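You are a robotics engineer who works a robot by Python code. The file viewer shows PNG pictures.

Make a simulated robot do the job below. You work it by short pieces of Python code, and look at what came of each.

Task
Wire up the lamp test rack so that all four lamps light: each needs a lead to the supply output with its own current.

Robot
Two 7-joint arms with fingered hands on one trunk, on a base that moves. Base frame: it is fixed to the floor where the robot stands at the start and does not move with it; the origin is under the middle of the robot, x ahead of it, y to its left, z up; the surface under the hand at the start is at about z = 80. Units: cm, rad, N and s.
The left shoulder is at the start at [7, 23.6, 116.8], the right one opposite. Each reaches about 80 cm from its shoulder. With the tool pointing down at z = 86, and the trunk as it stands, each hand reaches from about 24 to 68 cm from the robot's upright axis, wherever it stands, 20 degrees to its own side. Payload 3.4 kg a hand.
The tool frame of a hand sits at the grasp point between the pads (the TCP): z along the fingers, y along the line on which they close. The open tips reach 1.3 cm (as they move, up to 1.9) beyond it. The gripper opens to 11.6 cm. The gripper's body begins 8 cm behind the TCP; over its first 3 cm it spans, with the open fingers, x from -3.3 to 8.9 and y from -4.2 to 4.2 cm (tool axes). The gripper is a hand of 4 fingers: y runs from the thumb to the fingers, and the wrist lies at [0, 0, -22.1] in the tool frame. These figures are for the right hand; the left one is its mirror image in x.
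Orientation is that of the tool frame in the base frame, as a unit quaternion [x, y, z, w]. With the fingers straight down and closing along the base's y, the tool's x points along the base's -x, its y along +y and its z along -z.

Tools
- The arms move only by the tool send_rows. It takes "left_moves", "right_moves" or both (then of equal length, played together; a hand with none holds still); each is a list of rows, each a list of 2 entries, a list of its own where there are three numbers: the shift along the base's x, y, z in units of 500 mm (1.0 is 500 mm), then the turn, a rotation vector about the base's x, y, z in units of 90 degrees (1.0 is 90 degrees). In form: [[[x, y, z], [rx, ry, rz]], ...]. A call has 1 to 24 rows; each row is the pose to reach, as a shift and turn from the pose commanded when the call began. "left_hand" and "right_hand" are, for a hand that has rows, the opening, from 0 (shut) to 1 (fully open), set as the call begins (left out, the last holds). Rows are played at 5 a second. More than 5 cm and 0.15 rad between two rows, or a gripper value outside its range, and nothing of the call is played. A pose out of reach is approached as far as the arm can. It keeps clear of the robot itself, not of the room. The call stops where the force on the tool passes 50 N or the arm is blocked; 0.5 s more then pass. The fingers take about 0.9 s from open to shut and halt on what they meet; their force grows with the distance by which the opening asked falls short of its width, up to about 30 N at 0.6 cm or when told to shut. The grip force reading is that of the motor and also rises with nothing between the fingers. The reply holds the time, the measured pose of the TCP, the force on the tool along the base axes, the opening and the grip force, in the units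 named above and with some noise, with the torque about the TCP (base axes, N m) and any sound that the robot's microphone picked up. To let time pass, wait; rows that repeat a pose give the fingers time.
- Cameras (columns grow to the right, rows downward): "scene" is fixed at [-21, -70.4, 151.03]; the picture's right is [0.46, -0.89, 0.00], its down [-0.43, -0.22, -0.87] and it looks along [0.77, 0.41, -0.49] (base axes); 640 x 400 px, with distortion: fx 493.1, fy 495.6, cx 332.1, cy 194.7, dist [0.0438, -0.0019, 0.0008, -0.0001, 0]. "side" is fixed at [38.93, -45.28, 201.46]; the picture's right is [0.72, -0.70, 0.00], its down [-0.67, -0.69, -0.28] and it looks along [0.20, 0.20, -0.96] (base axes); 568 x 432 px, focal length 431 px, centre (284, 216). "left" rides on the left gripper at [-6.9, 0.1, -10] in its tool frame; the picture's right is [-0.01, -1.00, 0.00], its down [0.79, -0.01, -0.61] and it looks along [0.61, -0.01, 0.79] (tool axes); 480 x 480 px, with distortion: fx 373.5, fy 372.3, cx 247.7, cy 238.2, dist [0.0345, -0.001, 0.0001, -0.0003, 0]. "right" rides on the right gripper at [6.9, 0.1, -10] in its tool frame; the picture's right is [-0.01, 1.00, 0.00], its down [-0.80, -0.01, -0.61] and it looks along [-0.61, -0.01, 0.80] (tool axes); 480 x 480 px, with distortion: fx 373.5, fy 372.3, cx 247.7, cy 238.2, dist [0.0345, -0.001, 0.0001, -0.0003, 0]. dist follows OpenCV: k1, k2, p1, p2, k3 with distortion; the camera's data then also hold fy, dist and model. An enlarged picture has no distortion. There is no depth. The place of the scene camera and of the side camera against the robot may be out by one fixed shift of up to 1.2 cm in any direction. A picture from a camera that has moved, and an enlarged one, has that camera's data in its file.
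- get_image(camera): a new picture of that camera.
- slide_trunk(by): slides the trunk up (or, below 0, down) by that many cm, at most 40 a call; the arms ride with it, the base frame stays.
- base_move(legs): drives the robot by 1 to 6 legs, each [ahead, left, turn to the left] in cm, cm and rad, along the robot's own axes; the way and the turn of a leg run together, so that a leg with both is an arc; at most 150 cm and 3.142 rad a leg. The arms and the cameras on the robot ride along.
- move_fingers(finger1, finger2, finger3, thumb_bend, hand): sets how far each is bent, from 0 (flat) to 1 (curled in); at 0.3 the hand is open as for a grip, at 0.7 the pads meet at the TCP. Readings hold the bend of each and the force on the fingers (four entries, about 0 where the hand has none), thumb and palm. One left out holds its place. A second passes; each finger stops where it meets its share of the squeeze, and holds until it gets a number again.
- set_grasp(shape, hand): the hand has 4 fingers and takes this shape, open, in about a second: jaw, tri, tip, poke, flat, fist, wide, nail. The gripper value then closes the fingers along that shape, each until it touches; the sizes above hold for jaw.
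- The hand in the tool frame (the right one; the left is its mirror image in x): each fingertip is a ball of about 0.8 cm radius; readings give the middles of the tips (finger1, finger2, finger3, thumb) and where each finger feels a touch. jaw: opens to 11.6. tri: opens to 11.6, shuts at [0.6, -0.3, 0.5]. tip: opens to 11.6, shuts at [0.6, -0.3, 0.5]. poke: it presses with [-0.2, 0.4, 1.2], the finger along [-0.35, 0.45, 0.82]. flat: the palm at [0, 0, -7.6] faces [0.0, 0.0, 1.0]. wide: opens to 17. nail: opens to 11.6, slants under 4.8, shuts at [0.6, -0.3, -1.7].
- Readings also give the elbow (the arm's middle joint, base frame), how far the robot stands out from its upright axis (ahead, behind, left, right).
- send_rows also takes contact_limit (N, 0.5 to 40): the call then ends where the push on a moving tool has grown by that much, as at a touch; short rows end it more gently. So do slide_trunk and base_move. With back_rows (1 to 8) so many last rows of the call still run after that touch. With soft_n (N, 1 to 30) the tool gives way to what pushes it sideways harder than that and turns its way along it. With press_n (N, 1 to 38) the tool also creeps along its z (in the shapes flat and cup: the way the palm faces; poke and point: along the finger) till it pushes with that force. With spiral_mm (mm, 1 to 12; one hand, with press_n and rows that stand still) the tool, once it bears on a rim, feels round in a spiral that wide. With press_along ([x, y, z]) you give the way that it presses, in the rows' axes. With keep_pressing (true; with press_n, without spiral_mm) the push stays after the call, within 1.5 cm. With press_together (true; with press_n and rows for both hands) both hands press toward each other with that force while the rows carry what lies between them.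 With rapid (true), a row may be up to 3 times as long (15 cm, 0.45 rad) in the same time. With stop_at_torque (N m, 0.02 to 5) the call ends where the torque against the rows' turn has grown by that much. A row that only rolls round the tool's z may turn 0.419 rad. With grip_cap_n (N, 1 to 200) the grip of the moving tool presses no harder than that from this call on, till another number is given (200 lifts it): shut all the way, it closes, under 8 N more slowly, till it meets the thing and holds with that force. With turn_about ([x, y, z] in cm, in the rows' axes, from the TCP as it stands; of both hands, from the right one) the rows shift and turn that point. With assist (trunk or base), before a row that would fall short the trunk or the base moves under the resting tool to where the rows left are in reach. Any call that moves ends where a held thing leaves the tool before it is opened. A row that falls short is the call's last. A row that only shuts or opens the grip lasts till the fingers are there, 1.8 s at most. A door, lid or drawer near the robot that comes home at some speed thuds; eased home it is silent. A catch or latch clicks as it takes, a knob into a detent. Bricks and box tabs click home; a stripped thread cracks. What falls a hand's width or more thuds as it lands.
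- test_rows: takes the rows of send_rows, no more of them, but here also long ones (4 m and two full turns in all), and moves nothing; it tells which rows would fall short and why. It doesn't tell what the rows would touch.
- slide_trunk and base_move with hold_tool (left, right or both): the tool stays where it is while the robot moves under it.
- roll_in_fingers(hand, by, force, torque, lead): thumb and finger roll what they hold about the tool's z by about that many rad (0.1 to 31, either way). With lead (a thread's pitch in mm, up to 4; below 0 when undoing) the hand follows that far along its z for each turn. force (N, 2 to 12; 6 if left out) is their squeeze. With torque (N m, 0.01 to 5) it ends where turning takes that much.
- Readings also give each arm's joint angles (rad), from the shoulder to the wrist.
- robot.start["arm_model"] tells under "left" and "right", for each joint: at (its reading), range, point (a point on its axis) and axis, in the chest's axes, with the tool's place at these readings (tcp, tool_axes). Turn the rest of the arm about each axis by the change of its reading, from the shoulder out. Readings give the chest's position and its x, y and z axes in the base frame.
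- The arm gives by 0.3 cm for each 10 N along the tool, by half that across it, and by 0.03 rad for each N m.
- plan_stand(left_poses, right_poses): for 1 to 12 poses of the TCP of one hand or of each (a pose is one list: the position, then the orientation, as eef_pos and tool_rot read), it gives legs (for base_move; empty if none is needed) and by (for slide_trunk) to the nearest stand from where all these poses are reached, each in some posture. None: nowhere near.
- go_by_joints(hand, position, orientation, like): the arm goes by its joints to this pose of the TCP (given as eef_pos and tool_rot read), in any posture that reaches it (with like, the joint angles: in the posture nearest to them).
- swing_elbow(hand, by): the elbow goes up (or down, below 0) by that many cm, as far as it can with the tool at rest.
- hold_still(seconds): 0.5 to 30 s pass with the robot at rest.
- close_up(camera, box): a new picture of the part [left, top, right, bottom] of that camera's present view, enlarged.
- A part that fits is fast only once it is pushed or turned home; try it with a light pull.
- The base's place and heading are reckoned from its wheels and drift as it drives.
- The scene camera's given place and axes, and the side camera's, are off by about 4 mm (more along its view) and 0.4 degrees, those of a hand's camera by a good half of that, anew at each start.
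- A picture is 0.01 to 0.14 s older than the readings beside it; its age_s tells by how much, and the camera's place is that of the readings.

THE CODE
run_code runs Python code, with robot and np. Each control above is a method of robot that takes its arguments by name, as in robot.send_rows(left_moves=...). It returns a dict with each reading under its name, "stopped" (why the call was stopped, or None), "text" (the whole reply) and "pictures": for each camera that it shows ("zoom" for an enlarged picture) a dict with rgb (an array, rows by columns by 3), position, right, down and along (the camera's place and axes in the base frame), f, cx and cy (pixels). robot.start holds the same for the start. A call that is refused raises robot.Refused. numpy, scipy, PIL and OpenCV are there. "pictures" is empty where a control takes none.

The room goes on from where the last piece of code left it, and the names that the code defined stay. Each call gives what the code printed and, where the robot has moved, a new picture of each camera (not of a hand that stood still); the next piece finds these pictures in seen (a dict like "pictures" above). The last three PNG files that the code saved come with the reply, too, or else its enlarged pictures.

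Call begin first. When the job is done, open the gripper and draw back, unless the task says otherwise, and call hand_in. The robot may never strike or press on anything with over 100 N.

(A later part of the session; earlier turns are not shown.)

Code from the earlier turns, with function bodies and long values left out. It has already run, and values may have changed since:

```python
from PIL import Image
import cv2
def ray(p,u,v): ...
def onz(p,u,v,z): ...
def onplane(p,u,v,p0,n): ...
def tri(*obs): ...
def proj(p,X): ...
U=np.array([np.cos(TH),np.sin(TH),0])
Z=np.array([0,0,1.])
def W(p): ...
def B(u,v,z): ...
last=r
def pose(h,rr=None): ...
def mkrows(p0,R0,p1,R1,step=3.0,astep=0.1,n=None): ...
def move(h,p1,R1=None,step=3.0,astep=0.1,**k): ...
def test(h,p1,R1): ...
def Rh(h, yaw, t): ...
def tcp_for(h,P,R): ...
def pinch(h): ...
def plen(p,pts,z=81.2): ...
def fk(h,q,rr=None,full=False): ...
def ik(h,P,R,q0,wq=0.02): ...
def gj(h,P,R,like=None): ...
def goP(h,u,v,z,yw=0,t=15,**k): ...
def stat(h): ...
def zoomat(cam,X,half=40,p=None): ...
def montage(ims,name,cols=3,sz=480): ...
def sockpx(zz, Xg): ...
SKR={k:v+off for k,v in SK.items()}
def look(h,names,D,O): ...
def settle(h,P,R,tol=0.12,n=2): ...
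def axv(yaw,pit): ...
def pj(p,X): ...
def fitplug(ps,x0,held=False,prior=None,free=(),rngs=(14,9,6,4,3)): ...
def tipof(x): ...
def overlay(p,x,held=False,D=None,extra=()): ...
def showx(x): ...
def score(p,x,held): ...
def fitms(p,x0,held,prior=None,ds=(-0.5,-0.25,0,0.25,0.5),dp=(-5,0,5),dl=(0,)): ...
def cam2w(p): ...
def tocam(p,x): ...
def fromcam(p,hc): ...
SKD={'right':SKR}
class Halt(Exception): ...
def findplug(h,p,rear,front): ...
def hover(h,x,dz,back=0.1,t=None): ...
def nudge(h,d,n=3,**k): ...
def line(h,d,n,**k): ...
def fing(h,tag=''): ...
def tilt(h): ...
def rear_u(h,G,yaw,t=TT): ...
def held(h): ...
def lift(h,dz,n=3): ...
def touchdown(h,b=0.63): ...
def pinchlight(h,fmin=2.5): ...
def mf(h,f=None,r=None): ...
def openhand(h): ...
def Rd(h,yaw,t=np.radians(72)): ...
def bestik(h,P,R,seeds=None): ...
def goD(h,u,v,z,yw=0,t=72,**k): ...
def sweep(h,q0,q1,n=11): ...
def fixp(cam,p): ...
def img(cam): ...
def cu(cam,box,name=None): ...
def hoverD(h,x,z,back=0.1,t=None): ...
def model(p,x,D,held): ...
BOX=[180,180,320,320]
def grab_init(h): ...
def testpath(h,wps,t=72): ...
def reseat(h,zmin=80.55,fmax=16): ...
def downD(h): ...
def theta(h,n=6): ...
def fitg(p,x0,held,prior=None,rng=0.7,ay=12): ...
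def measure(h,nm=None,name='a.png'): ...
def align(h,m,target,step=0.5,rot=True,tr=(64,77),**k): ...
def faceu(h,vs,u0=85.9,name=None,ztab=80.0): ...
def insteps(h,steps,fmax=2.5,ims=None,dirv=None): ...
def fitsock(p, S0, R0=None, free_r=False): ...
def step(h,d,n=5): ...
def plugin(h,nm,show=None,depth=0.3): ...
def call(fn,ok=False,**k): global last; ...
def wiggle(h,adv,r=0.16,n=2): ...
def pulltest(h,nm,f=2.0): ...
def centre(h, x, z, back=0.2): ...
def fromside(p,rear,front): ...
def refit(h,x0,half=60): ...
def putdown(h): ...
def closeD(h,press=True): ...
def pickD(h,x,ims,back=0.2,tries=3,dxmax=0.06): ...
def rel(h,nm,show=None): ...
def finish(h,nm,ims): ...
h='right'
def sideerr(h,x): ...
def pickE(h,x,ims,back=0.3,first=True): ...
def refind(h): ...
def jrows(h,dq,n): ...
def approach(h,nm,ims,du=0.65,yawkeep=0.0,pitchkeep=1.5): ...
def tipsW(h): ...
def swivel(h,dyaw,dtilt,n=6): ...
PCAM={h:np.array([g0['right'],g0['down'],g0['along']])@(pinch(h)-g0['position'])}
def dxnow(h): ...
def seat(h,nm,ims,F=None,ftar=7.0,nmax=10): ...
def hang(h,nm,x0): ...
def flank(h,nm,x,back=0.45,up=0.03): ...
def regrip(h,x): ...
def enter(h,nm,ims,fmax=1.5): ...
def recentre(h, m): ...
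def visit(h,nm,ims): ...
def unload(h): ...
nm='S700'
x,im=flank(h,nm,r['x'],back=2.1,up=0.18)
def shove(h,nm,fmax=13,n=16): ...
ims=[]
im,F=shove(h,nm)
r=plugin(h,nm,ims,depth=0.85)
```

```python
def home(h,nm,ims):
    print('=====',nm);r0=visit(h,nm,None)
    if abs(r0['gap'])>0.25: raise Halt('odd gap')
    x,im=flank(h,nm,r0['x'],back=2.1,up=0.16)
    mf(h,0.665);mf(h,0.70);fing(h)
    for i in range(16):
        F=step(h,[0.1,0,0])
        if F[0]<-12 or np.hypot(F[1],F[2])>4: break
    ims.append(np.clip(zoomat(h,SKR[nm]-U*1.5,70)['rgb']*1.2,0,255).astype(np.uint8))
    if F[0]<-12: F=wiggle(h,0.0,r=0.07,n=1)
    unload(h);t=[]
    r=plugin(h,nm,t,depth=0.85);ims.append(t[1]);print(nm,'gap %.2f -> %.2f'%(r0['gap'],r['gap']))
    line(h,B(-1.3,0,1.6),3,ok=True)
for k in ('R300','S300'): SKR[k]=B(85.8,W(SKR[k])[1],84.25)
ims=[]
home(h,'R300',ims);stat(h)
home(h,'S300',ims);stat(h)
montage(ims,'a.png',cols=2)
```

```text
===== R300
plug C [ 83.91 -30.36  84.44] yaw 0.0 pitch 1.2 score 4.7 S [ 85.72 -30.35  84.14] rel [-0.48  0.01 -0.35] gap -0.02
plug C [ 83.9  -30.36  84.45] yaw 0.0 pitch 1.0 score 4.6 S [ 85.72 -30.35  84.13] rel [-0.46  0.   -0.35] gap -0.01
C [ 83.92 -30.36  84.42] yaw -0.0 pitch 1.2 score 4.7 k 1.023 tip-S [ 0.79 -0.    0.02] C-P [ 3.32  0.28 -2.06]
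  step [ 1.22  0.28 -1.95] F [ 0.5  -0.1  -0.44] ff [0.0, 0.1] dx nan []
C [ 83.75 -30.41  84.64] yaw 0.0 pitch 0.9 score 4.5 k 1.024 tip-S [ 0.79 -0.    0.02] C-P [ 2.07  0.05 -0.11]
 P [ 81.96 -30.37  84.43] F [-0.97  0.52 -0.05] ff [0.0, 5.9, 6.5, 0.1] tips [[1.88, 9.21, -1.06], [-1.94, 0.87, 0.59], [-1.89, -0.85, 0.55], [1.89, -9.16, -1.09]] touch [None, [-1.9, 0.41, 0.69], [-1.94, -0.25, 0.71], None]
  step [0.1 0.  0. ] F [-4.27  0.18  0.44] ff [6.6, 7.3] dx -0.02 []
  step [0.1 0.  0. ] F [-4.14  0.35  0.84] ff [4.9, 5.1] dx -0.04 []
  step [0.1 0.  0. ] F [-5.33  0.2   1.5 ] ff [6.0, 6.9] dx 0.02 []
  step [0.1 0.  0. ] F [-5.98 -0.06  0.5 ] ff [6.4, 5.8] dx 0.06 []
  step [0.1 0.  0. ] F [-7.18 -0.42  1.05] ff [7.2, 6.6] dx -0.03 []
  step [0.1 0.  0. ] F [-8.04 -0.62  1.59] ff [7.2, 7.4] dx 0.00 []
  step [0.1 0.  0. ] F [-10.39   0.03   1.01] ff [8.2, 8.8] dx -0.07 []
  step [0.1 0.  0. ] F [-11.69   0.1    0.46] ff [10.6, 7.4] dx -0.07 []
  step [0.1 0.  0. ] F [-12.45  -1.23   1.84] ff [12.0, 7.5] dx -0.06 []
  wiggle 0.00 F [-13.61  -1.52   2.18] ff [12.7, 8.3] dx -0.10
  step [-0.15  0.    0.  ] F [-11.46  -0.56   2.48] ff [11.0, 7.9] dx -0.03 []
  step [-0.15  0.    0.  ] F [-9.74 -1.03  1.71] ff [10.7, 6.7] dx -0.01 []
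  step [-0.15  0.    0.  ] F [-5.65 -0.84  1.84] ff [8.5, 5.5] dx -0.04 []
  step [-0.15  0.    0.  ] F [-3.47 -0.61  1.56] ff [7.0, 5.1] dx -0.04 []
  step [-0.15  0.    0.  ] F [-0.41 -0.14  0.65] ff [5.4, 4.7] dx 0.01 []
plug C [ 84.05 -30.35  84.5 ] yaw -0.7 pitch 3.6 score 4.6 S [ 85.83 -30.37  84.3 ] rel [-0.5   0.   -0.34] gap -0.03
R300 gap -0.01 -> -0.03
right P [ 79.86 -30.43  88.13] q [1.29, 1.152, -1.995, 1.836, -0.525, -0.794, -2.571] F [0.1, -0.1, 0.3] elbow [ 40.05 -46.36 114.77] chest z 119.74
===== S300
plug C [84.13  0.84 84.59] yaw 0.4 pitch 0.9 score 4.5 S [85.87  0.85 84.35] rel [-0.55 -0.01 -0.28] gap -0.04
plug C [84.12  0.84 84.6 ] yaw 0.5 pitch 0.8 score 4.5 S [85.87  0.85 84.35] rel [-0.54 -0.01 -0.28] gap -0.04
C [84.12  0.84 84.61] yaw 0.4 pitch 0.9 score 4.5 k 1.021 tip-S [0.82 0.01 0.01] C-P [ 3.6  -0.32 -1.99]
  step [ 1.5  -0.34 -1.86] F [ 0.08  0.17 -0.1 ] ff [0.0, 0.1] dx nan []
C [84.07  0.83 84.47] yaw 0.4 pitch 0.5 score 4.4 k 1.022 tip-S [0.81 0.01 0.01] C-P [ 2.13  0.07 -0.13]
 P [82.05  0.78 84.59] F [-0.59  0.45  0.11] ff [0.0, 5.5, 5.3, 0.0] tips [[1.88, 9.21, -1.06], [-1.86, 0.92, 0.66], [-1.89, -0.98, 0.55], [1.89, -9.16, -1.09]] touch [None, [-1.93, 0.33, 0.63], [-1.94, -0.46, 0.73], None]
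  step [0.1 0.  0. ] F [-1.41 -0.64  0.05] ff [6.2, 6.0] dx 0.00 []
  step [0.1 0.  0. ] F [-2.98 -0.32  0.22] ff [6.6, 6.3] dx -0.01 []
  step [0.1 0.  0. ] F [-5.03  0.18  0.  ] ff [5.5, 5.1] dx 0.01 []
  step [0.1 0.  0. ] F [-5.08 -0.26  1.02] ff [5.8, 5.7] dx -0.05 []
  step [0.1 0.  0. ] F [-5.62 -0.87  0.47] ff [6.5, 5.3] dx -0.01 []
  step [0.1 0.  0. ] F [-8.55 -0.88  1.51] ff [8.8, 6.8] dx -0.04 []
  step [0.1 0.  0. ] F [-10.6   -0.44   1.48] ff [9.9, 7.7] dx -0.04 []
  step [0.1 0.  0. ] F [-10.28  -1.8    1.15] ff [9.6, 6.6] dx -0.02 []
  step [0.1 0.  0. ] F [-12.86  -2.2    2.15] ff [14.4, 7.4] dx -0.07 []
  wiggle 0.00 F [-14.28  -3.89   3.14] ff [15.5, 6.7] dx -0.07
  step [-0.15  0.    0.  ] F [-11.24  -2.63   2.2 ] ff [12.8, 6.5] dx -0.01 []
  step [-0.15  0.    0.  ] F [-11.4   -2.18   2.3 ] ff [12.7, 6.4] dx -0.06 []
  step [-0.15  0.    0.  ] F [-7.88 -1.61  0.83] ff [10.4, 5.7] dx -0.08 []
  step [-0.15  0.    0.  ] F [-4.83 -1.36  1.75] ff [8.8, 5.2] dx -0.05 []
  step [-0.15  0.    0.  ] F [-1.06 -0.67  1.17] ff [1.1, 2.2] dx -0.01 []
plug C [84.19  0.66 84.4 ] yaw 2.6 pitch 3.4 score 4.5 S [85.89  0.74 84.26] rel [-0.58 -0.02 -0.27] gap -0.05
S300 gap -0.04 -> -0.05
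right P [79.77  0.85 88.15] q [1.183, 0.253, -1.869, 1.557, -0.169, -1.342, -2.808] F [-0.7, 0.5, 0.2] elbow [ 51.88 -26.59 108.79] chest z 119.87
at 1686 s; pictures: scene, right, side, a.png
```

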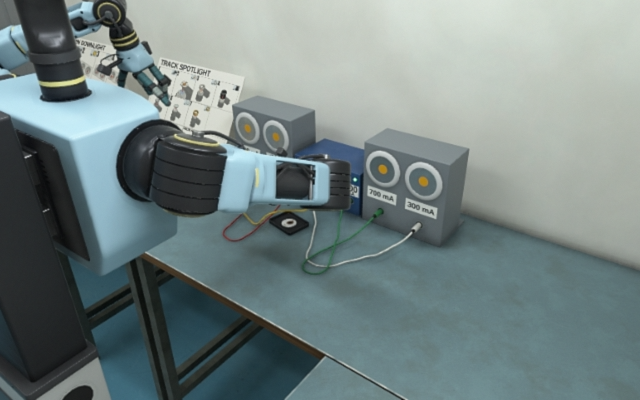

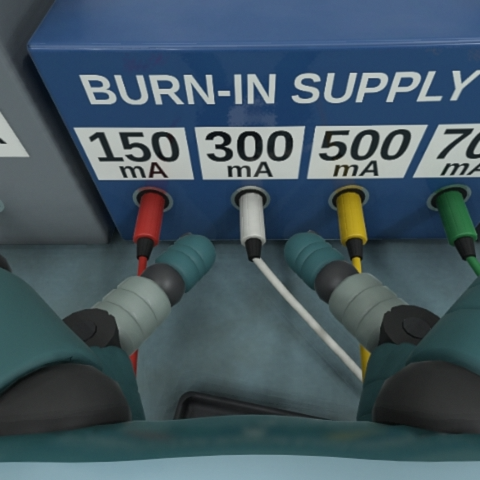

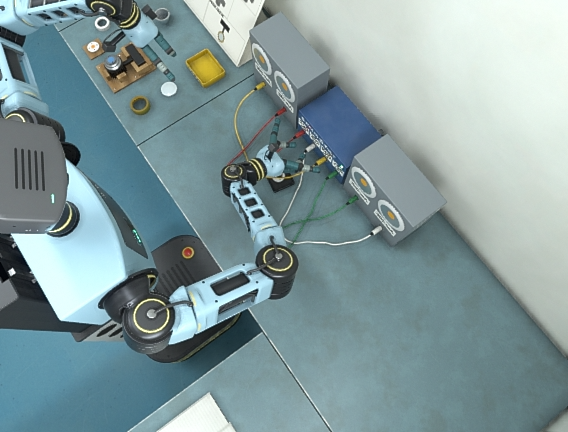

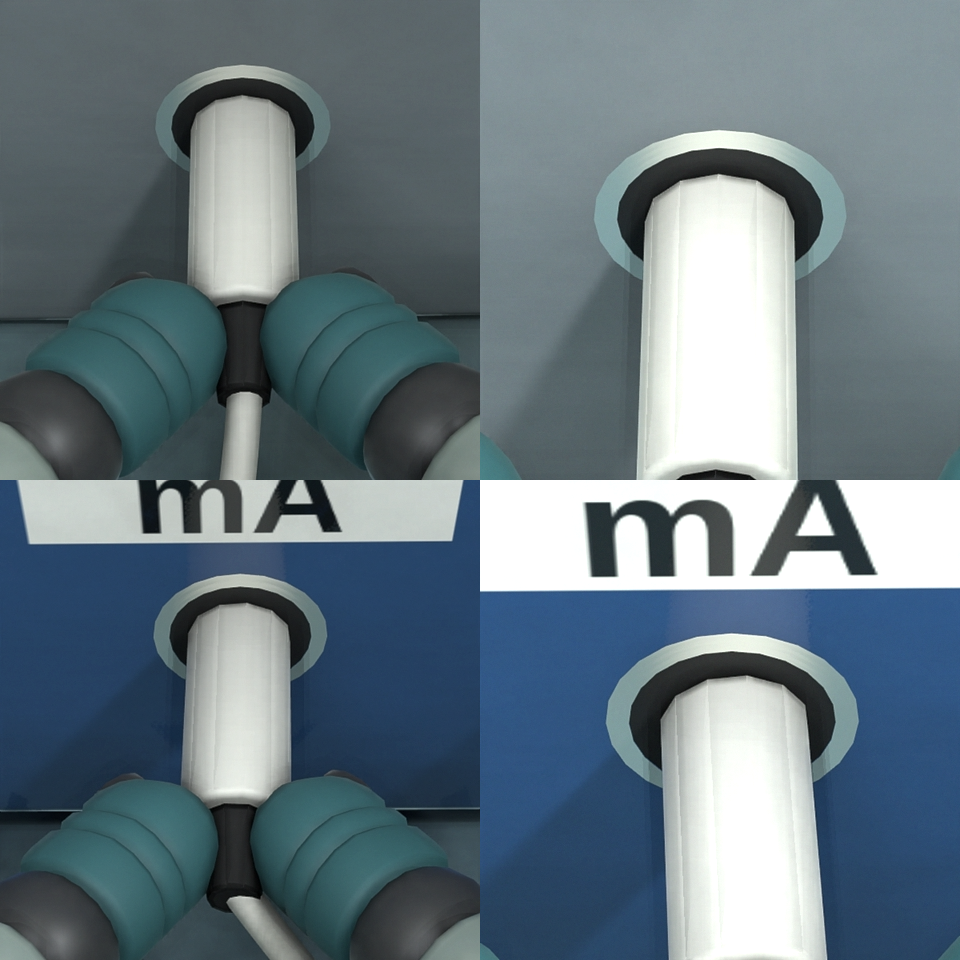

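```python
v3=W(SKR['S300'])[1]
SKR['S500']=B(85.85,v3-5.4,84.28);SKR['S150']=B(85.85,v3+5.42,84.28)
ims=[]
home(h,'S500',ims);stat(h)
home(h,'S150',ims);stat(h)
montage(ims,'a.png',cols=2)
```

```text
===== S500
plug C [84.07 -4.62 84.28] yaw -2.4 pitch 3.5 score 4.6 S [85.75 -4.7  84.19] rel [-0.61  0.02 -0.23] gap -0.04
plug C [84.07 -4.62 84.28] yaw -2.4 pitch 3.5 score 4.5 S [85.75 -4.7  84.19] rel [-0.6   0.02 -0.23] gap -0.04
C [84.07 -4.62 84.29] yaw -2.3 pitch 3.5 score 4.6 k 1.014 tip-S [ 0.78 -0.02  0.05] C-P [ 3.46 -0.08 -2.05]
  step [ 1.37  0.01 -2.02] F [ 0.6   0.29 -0.54] ff [0.0, 0.1] dx nan []
C [84.26 -4.51 84.31] yaw -2.3 pitch 3.3 score 4.5 k 1.014 tip-S [ 0.78 -0.02  0.05] C-P [2.19 0.01 0.01]
  step [0.09 0.1  0.05] F [ 0.18  0.08 -0.15] ff [0.0, 0.1] dx nan []
C [84.1  -4.47 84.41] yaw -2.3 pitch 3.3 score 4.5 k 1.014 tip-S [ 0.78 -0.02  0.05] C-P [ 2.08 -0.09 -0.03]
 P [82.13 -4.37 84.39] F [-0.57 -0.11 -0.01] ff [0.1, 6.7, 6.0, 0.1] tips [[1.88, 9.21, -1.06], [-1.86, 0.86, 0.38], [-1.9, -0.87, 0.46], [1.89, -9.16, -1.09]] touch [None, [-1.87, 0.4, 0.62], [-1.91, -0.42, 0.58], None]
  step [0.1 0.  0. ] F [-2.38 -0.43 -0.25] ff [7.6, 6.6] dx 0.01 []
  step [0.1 0.  0. ] F [-3.63 -0.38  0.24] ff [5.5, 5.1] dx -0.01 []
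  step [0.1 0.  0. ] F [-5.53 -0.48  0.75] ff [6.4, 5.8] dx -0.02 []
  step [0.1 0.  0. ] F [-6.27 -0.59  0.09] ff [7.6, 4.8] dx 0.01 []
  step [0.1 0.  0. ] F [-6.32 -0.6  -0.2 ] ff [8.2, 5.5] dx -0.03 []
  step [0.1 0.  0. ] F [-9.23 -0.66  0.57] ff [8.6, 8.0] dx 0.02 []
  step [0.1 0.  0. ] F [-10.71  -3.09   0.63] ff [12.0, 6.1] dx -0.04 []
  step [0.1 0.  0. ] F [-12.94  -2.04   1.12] ff [13.6, 7.3] dx -0.02 []
  wiggle 0.00 F [-13.03  -1.63   2.19] ff [14.0, 7.4] dx -0.04
  step [-0.15  0.    0.  ] F [-11.24  -1.44   2.33] ff [12.8, 6.6] dx -0.06 []
  step [-0.15  0.    0.  ] F [-7.87 -1.39  2.24] ff [11.0, 5.6] dx -0.08 []
  step [-0.15  0.    0.  ] F [-4.96 -0.97  2.25] ff [9.3, 4.9] dx -0.06 []
  step [-0.15  0.    0.  ] F [-2.22 -0.9   1.43] ff [7.1, 4.4] dx -0.10 []
  step [-0.15  0.    0.  ] F [-0.1  -1.22  1.14] ff [5.0, 3.3] dx -0.02 []
plug C [84.15 -4.43 84.36] yaw -3.9 pitch 2.8 score 4.6 S [85.82 -4.56 84.25] rel [-0.61  0.02 -0.22] gap -0.03
S500 gap -0.04 -> -0.03
right P [79.83 -4.31 88.04] q [1.203, 0.421, -1.887, 1.681, -0.202, -1.309, -2.789] F [-0.3, 0.8, -0.2] elbow [ 51.36 -30.78 109.45] chest z 119.85
===== S150
plug C [84.19  6.2  84.69] yaw 0.5 pitch 0.6 score 4.0 S [86.01  6.22 84.36] rel [-0.47 -0.   -0.36] gap -0.03
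plug C [84.19  6.21 84.7 ] yaw 0.5 pitch 0.5 score 4.1 S [86.    6.22 84.37] rel [-0.47 -0.   -0.35] gap -0.03
C [84.24  6.21 84.82] yaw 0.6 pitch 7.5 score 4.0 k 1.046 tip-S [1.12 0.01 0.15] C-P [ 3.8  -0.14 -2.16]
  step [ 1.72 -0.16 -2.28] F [ 0.19  0.19 -0.53] ff [0.0, 0.0] dx nan []
C [84.09  6.23 84.72] yaw 0.7 pitch 7.4 score 3.6 k 1.048 tip-S [1.13 0.01 0.14] C-P [2.08 0.   0.1 ]
 P [82.43  6.18 84.19] F [-1.66  0.17 -0.16] ff [0.0, 7.0, 7.0, 0.1] tips [[1.88, 9.21, -1.06], [-1.95, 0.87, 0.68], [-1.86, -0.96, 0.54], [1.89, -9.16, -1.09]] touch [None, [-1.59, 0.47, 0.8], [-1.61, -0.51, 0.81], None]
  step [0.1 0.  0. ] F [-3.91 -0.19  0.1 ] ff [8.3, 8.0] dx -0.29 []
  step [0.1 0.  0. ] F [-6.12  0.14  0.49] ff [5.9, 4.9] dx -0.31 []
  step [0.1 0.  0. ] F [-6.81 -0.33 -0.36] ff [7.6, 6.0] dx -0.34 []
  step [0.1 0.  0. ] F [-8.36  0.4  -0.23] ff [8.4, 8.3] dx -0.26 []
  step [0.1 0.  0. ] F [-10.21  -0.76  -0.14] ff [9.6, 7.8] dx -0.27 []
  step [0.1 0.  0. ] F [-10.32   0.13  -0.39] ff [8.8, 8.1] dx -0.30 []
  step [0.1 0.  0. ] F [-13.65  -0.71  -0.4 ] ff [10.0, 8.6] dx -0.28 []
  wiggle 0.00 F [-16.95  -1.64   0.28] ff [12.5, 9.3] dx -0.29
  step [-0.15  0.    0.  ] F [-14.62  -1.56   0.37] ff [11.5, 8.2] dx -0.33 []
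  step [-0.15  0.    0.  ] F [-11.93  -0.89   0.08] ff [9.7, 7.1] dx -0.26 []
  step [-0.15  0.    0.  ] F [-9.57 -0.65  0.  ] ff [8.5, 6.8] dx -0.28 []
  step [-0.15  0.    0.  ] F [-6.4  -0.61  0.11] ff [6.9, 6.0] dx -0.27 []
STOPPED send_rows stopped in row 5 (right hand): the held thing left the tool; the comma
  step [-0.15  0.    0.  ] F [-2.21  0.36  0.  ] ff [3.7, 5.5] dx -0.25 []
  step [-0.15  0.    0.  ] F [-2.06  0.19  0.06] ff [6.0, 5.6] dx -0.29 []
  step [-0.15  0.    0.  ] F [ 0.1   0.16 -0.07] ff [4.8, 5.0] dx -0.29 []
plug C [84.08  6.21 84.62] yaw -0.1 pitch -0.9 score 3.9 S [85.89  6.21 84.27] rel [-0.48  0.   -0.32] gap -0.00
S150 gap -0.03 -> -0.00
right P [79.78  6.21 87.83] q [1.168, 0.063, -1.864, 1.379, -0.122, -1.354, -2.82] F [-0.1, -0.6, 0.3] elbow [ 52.3  -21.3  108.18] chest z 119.83
at 1748 s; pictures: scene, right, side, a.png
```

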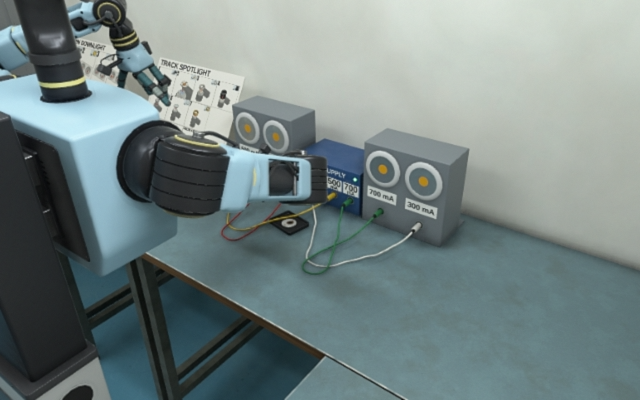

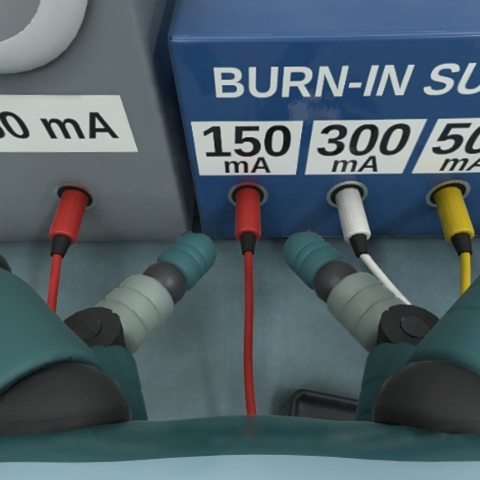

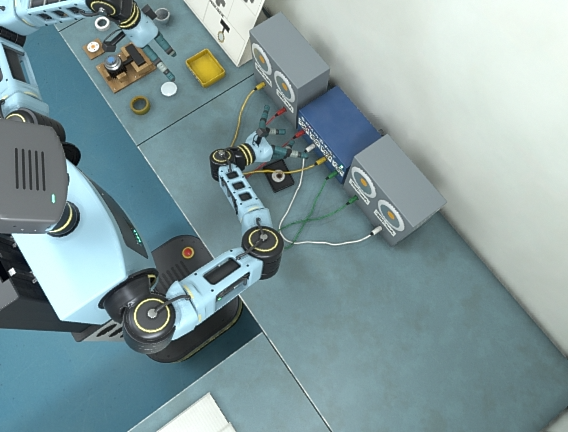

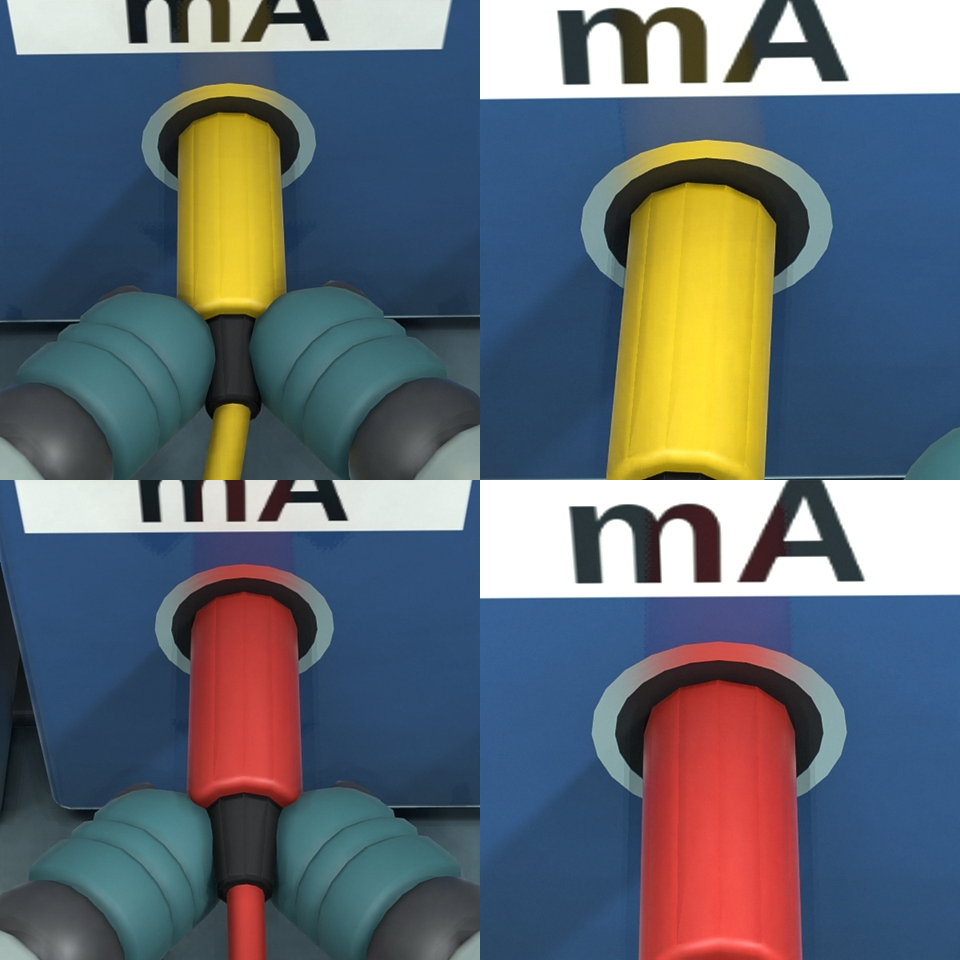

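```python
goD(h,74,-6,95,0,t=74,step=2,astep=0.08,ok=True)
rr=call('base_move',legs=[[-5,0,0],[0,28.5,0]],ok=True);print('chest',W(last['chest position']));stat(h)
p=img(h);Image.fromarray(cv2.resize(p['rgb'],(960,960))).save('a.png')
for k in ('L150','L500'): print(k,W(SKR[k]),proj(p,SKR[k])*2)
```

```text
chest [ 15.65  30.71 119.85]
right P [69.24 23.17 94.89] q [1.375, 0.553, -1.958, 2.073, -0.122, -1.527, -2.805] F [1.0, 0.2, -0.7] elbow [ 46.24  -5.09 114.28] chest z 119.85
L150 [86.   15.74 84.28] [666.9  323.47]
L500 [85.91 27.18 84.18] [405.25 329.45]
at 1753 s; pictures: scene, right, left, side, a.png
```

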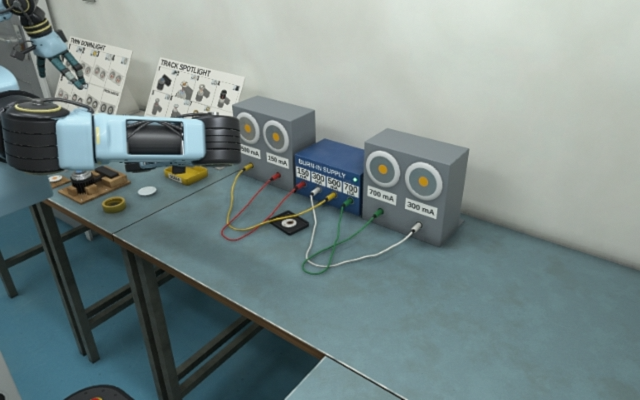

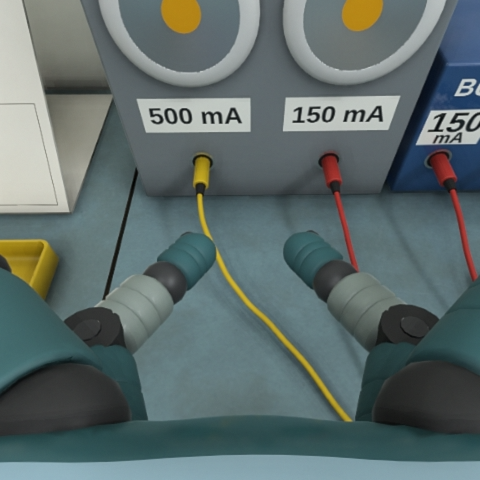

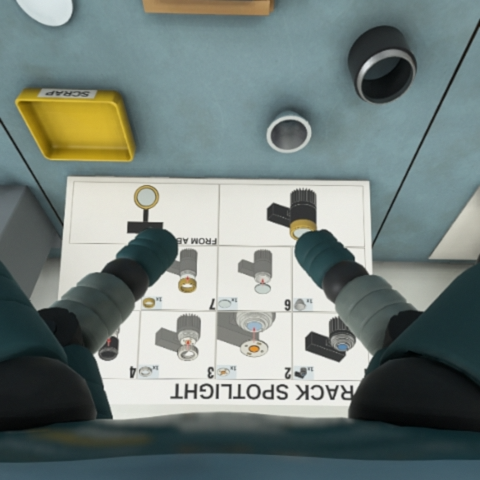

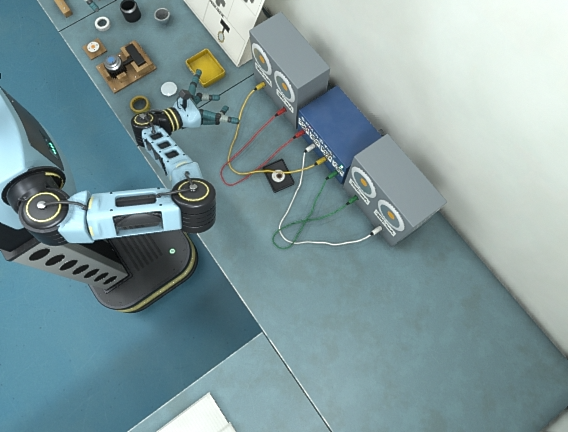

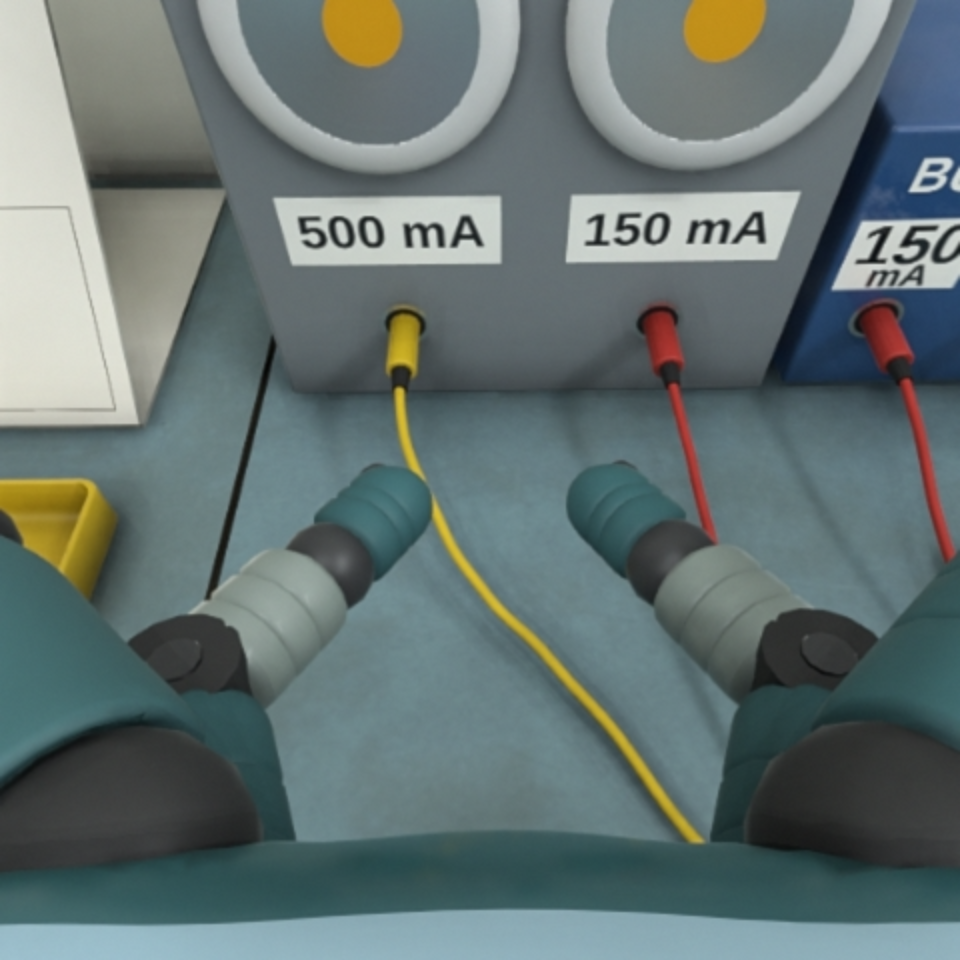

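```python
SKR['L150']=B(86.1,16.05,84.28);SKR['L500']=B(86.1,27.2,84.25)
def flank(h,nm,x,back=0.45,up=0.03):
    a=axv(x[3],np.clip(x[4],0,0.08))
    for i in range(5):
        zz=zoomat(h,SKD[h][nm],42);S,e,_=fitsock(zz,SKD[h][nm])
        Pc=zz['position']+np.array([g_['right'],g_['down'],g_['along']]).T@PCAM[h] if False else None
        g=cu(h,BOX);S=S+g['position']-zz['position'];Pc=g['position']+np.array([g['right'],g['down'],g['along']]).T@PCAM[h]
        e=W(S-(1.52+back)*a+Z*up-Pc);print(' flank',e)
        if np.linalg.norm(e)<0.08: break
        step(h,e*(1 if i<2 else 0.7))
    return x,None
ims=[]
home(h,'L500',ims);stat(h)
home(h,'L150',ims);stat(h)
montage(ims,'a.png',cols=2)
goD(h,66,14,96,0,t=74,step=2,astep=0.08,ok=True);call('hold_still',seconds=3)
```

```text
===== L500
plug C [84.24 27.21 84.45] yaw -0.1 pitch 2.0 score 4.3 S [86.03 27.22 84.21] rel [-0.5   0.01 -0.32] gap -0.02
plug C [84.24 27.21 84.46] yaw -0.0 pitch 1.9 score 4.3 S [86.03 27.22 84.21] rel [-0.5   0.01 -0.32] gap -0.02
 flank [ 1.51 -0.03 -1.94]
  step [ 1.51 -0.03 -1.94] F [ 0.57  0.06 -0.15] ff [0.0, 0.0] dx nan []
 flank [ 0.02  0.18 -0.04]
  step [ 0.02  0.18 -0.04] F [-0.09 -0.07  0.28] ff [0.0, 0.0] dx nan []
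 flank [-0.04 -0.02  0.06]
 P [82.64 27.24 84.47] F [-0.39 -0.43  0.23] ff [0.0, 6.4, 6.1, 0.0] tips [[1.88, 9.21, -1.06], [-1.88, 0.89, 0.44], [-1.89, -0.86, 0.48], [1.89, -9.16, -1.09]] touch [None, [-1.88, 0.41, 0.61], [-2.01, -0.4, 0.61], None]
  step [0.1 0.  0. ] F [-0.22 -0.37 -0.03] ff [7.1, 6.3] dx -0.04 []
  step [0.1 0.  0. ] F [-2.57 -0.17  0.55] ff [7.9, 7.2] dx -0.10 []
  step [0.1 0.  0. ] F [-3.62 -0.56  0.42] ff [8.3, 7.3] dx -0.04 []
  step [0.1 0.  0. ] F [-6.68 -1.04  0.72] ff [8.4, 5.4] dx -0.08 []
  step [0.1 0.  0. ] F [-9.08 -2.16  1.9 ] ff [10.6, 6.0] dx -0.08 []
  step [0.1 0.  0. ] F [-8.87 -1.4   0.22] ff [9.5, 5.1] dx -0.10 []
  step [0.1 0.  0. ] F [-11.44  -2.92   1.62] ff [13.0, 6.8] dx -0.14 []
  step [0.1 0.  0. ] F [-12.37  -3.37   1.27] ff [13.2, 6.7] dx -0.08 []
  wiggle 0.00 F [-13.5   -1.71   2.26] ff [13.6, 7.9] dx -0.15
  step [-0.15  0.    0.  ] F [-12.11  -1.49   1.22] ff [12.2, 7.8] dx -0.12 []
  step [-0.15  0.    0.  ] F [-9.8  -1.02  1.69] ff [10.2, 7.1] dx -0.15 []
  step [-0.15  0.    0.  ] F [-6.29 -0.87  0.77] ff [8.4, 6.4] dx -0.09 []
  step [-0.15  0.    0.  ] F [-1.8  -1.52  0.33] ff [5.7, 4.0] dx -0.12 []
plug C [84.32 27.22 84.5 ] yaw -2.2 pitch 1.2 score 4.3 S [86.07 27.15 84.26] rel [-0.54  0.02 -0.29] gap -0.03
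L500 gap -0.02 -> -0.03
right P [80.24 27.28 88.05] q [1.262, 0.253, -1.925, 1.401, -0.11, -1.171, -2.758] F [0.2, -0.4, 0.0] elbow [ 47.94   2.73 110.62] chest z 119.94
===== L150
plug C [84.35 16.16 84.54] yaw 1.7 pitch 1.6 score 3.5 S [86.03 16.23 84.41] rel [-0.6  0.  -0.2] gap -0.01
plug C [84.35 16.16 84.55] yaw 1.6 pitch 1.5 score 3.5 S [86.03 16.23 84.41] rel [-0.6  0.  -0.2] gap -0.01
 flank [ 1.58  0.11 -1.85]
  step [ 1.58  0.11 -1.85] F [ 0.26 -0.21 -0.32] ff [0.0, 0.1] dx nan []
 flank [ 0.11 -0.05  0.  ]
  step [ 0.11 -0.05  0.  ] F [ 0.21  0.16 -0.06] ff [0.1, 0.0] dx nan []
 flank [-0.03  0.06 -0.04]
 P [82.3  16.11 84.47] F [-1.08  0.47  0.05] ff [0.1, 5.7, 6.5, 0.1] tips [[1.88, 9.21, -1.06], [-1.91, 1.02, 0.61], [-1.77, -0.85, 0.54], [1.89, -9.16, -1.09]] touch [None, [-1.84, 0.38, 0.59], [-1.9, -0.44, 0.78], None]
  step [0.1 0.  0. ] F [-3.63  0.1   0.19] ff [5.9, 6.9] dx -0.03 []
  step [0.1 0.  0. ] F [-6.08  0.18  0.04] ff [6.4, 8.1] dx 0.02 []
  step [0.1 0.  0. ] F [-5.65  0.5   0.07] ff [5.1, 5.2] dx 0.06 []
  step [0.1 0.  0. ] F [-6.02 -0.11  0.37] ff [6.3, 6.5] dx -0.00 []
  step [0.1 0.  0. ] F [-5.96  0.25  0.12] ff [6.2, 6.5] dx -0.05 []
  step [0.1 0.  0. ] F [-12.65   0.89   0.47] ff [9.8, 11.6] dx -0.05 []
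  wiggle 0.00 F [-13.09   0.51   2.36] ff [10.2, 10.9] dx -0.15
  step [-0.15  0.    0.  ] F [-10.11   1.27   0.67] ff [7.6, 10.5] dx -0.06 []
  step [-0.15  0.    0.  ] F [-8.3   1.52  1.86] ff [7.3, 10.0] dx -0.06 []
  step [-0.15  0.    0.  ] F [-5.83  1.4   0.54] ff [6.0, 8.5] dx -0.03 []
  step [-0.15  0.    0.  ] F [-2.83  1.24  0.79] ff [5.2, 7.1] dx 0.02 []
STOPPED send_rows stopped in row 5 (right hand): the held thing left the tool; the comma
  step [-0.15  0.    0.  ] F [0.44 1.1  0.08] ff [3.5, 4.9] dx 0.02 []
plug C [84.43 16.12 84.34] yaw 2.3 pitch 2.7 score 3.5 S [86.01 16.21 84.3 ] rel [-0.7  -0.01 -0.15] gap -0.06
L150 gap -0.01 -> -0.06
right P [79.91 16.1  88.2 ] q [1.304, 0.6, -1.967, 1.627, -0.225, -1.061, -2.693] F [0.1, -0.5, 0.6] elbow [ 45.47  -6.48 112.55] chest z 119.85
at 1817 s; pictures: scene, right, side, a.png
```

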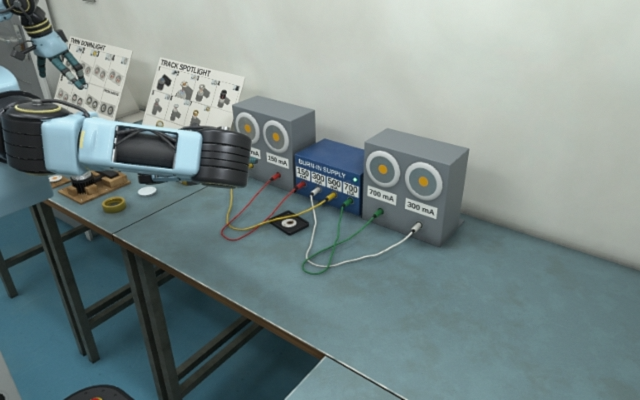

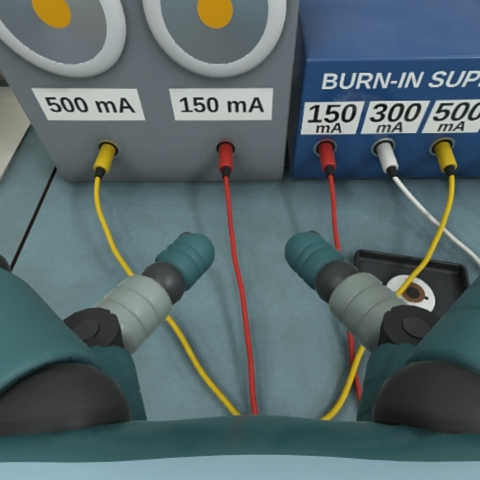

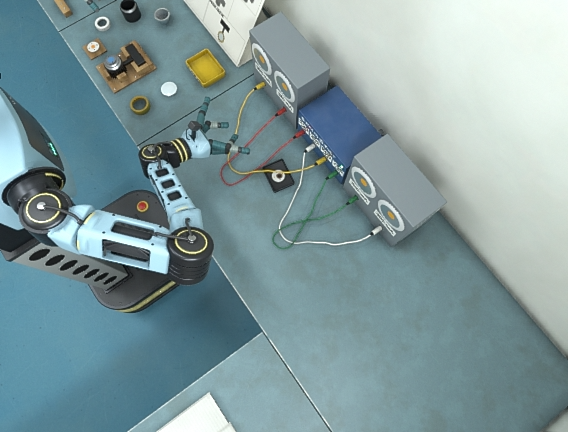

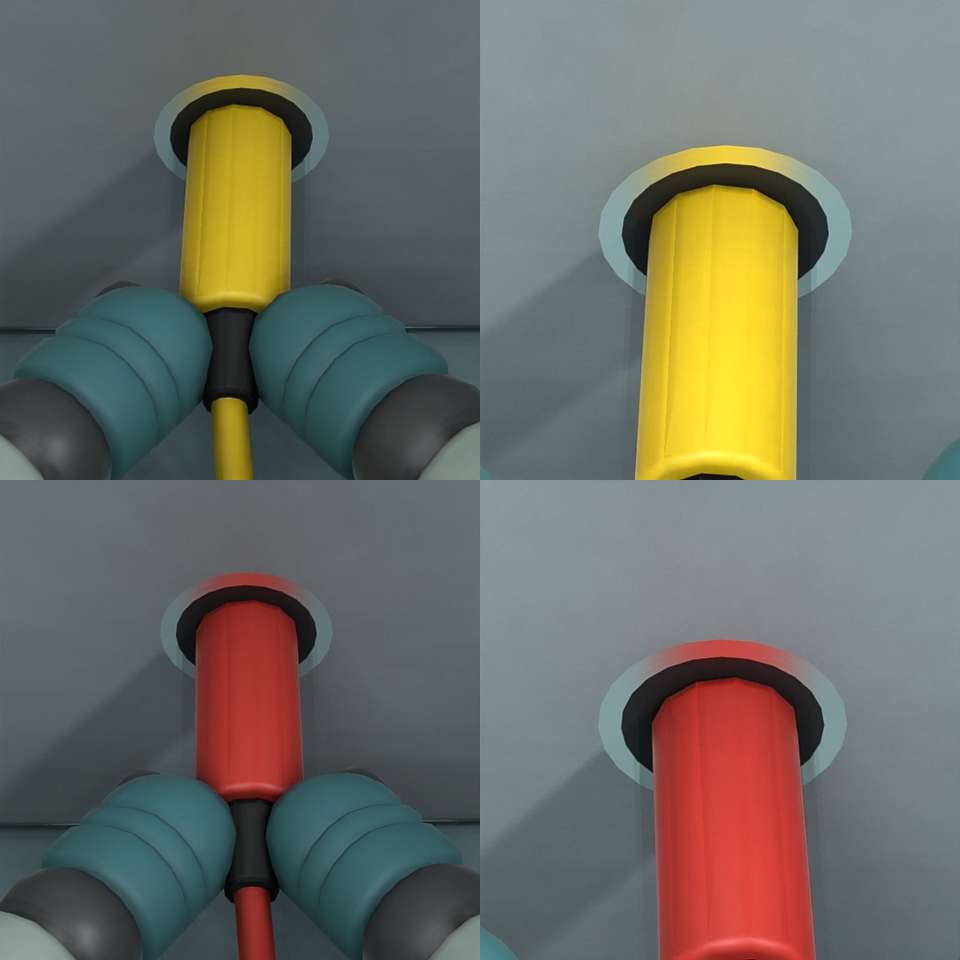

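```python
call('slide_trunk',by=4,ok=True)
rr=call('base_move',legs=[[-16,0,0],[0,-18,0]],ok=True);print('chest',W(last['chest position']))
for hh in ('right','left'): call('set_grasp',shape='jaw',hand=hh,ok=True)
call('hold_still',seconds=20);stat('right');stat('left')
print({k:last[k] for k in last if 'open' in k or 'finger forces' in k})
s0=robot.start['pictures']['scene']['rgb'];s1=img('scene')['rgb']
for nme,(a,b) in dict(L500=(247,129),L150=(275,138),R700=(381,169),R300=(423,181)).items():
    print(nme,'centre',s0[b-1:b+2,a-1:a+2].mean((0,1)).round(),s1[b-1:b+2,a-1:a+2].mean((0,1)).round())
Image.fromarray(np.hstack([robot.start['pictures']['side']['rgb'],img('side')['rgb']])).save('a.png')
cu('scene',[205,85,485,285],'b.png')
cu('side',[205,60,455,260],'c.png')
```

```text
chest [ -0.45  12.48 123.59]
right P [ 49.89  -3.91 100.07] q [1.417, 0.953, -2.028, 2.337, -0.253, -1.401, -2.834] F [-0.6, -0.5, 0.3] elbow [ 23.49 -31.76 119.38] chest z 123.71
left P [ 42.65  45.96 115.04] q [1.878, 1.457, -1.449, 2.147, -1.477, 1.709, 2.271] F [-0.2, 0.5, 0.5] elbow [ 11.69  63.07 125.79] chest z 123.71
{'left_finger forces': [0.1, 0.0, 0.0, 0.0, 0.0, 0.0], 'right_finger forces': [0.1, 0.1, 0.0, 0.1, 0.1, 0.0]}
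L500 centre [70. 79. 75.] [172. 133.  44.]
L150 centre [168. 131.  47.] [171. 134.  47.]
R700 centre [175. 132.  31.] [177. 134.  31.]
R300 centre [177. 132.  24.] [179. 134.  24.]
at 1843 s; pictures: scene, right, left, side, a.png, b.png, c.png
```

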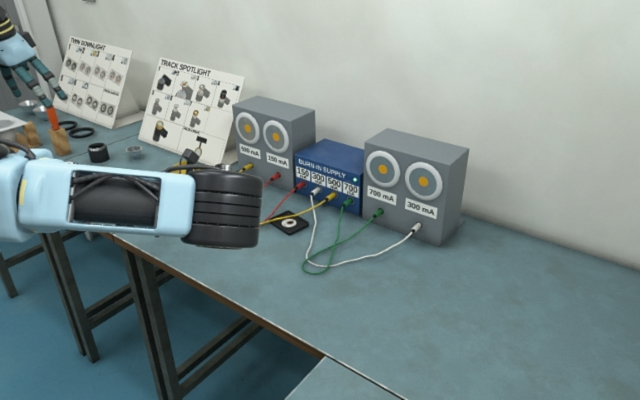

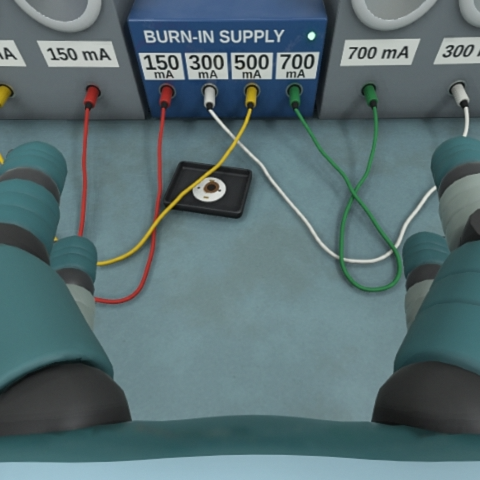

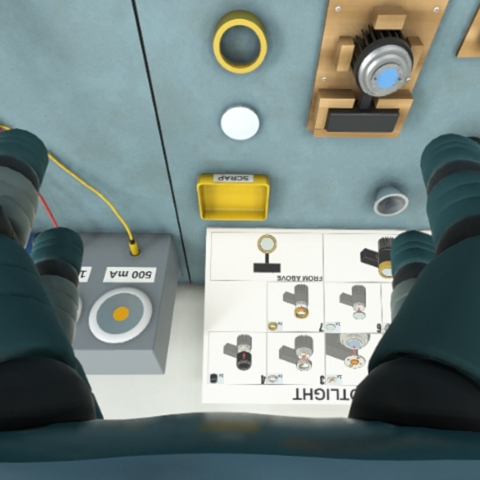

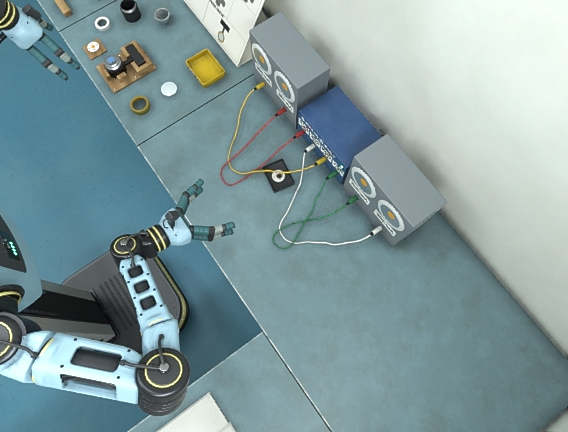

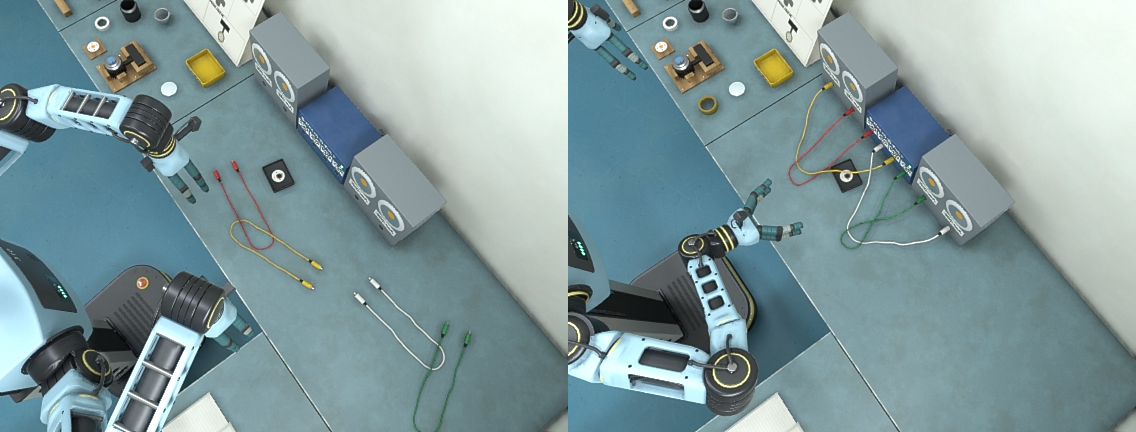

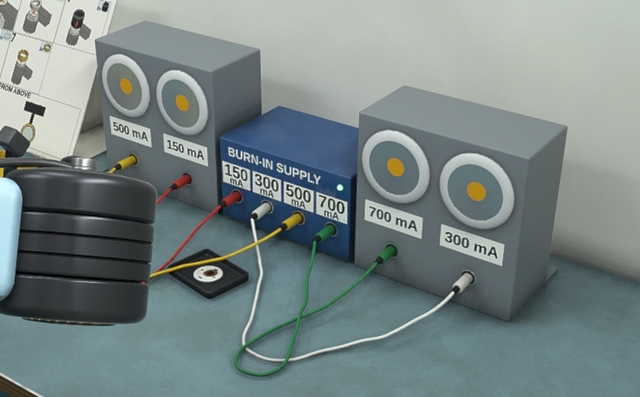

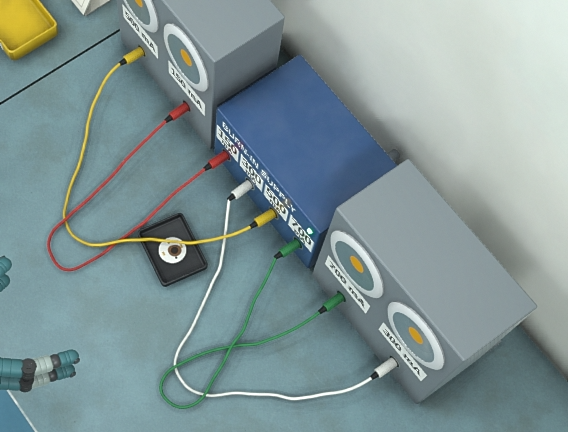

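Request:
hand_in()

```text
Handed in.
```

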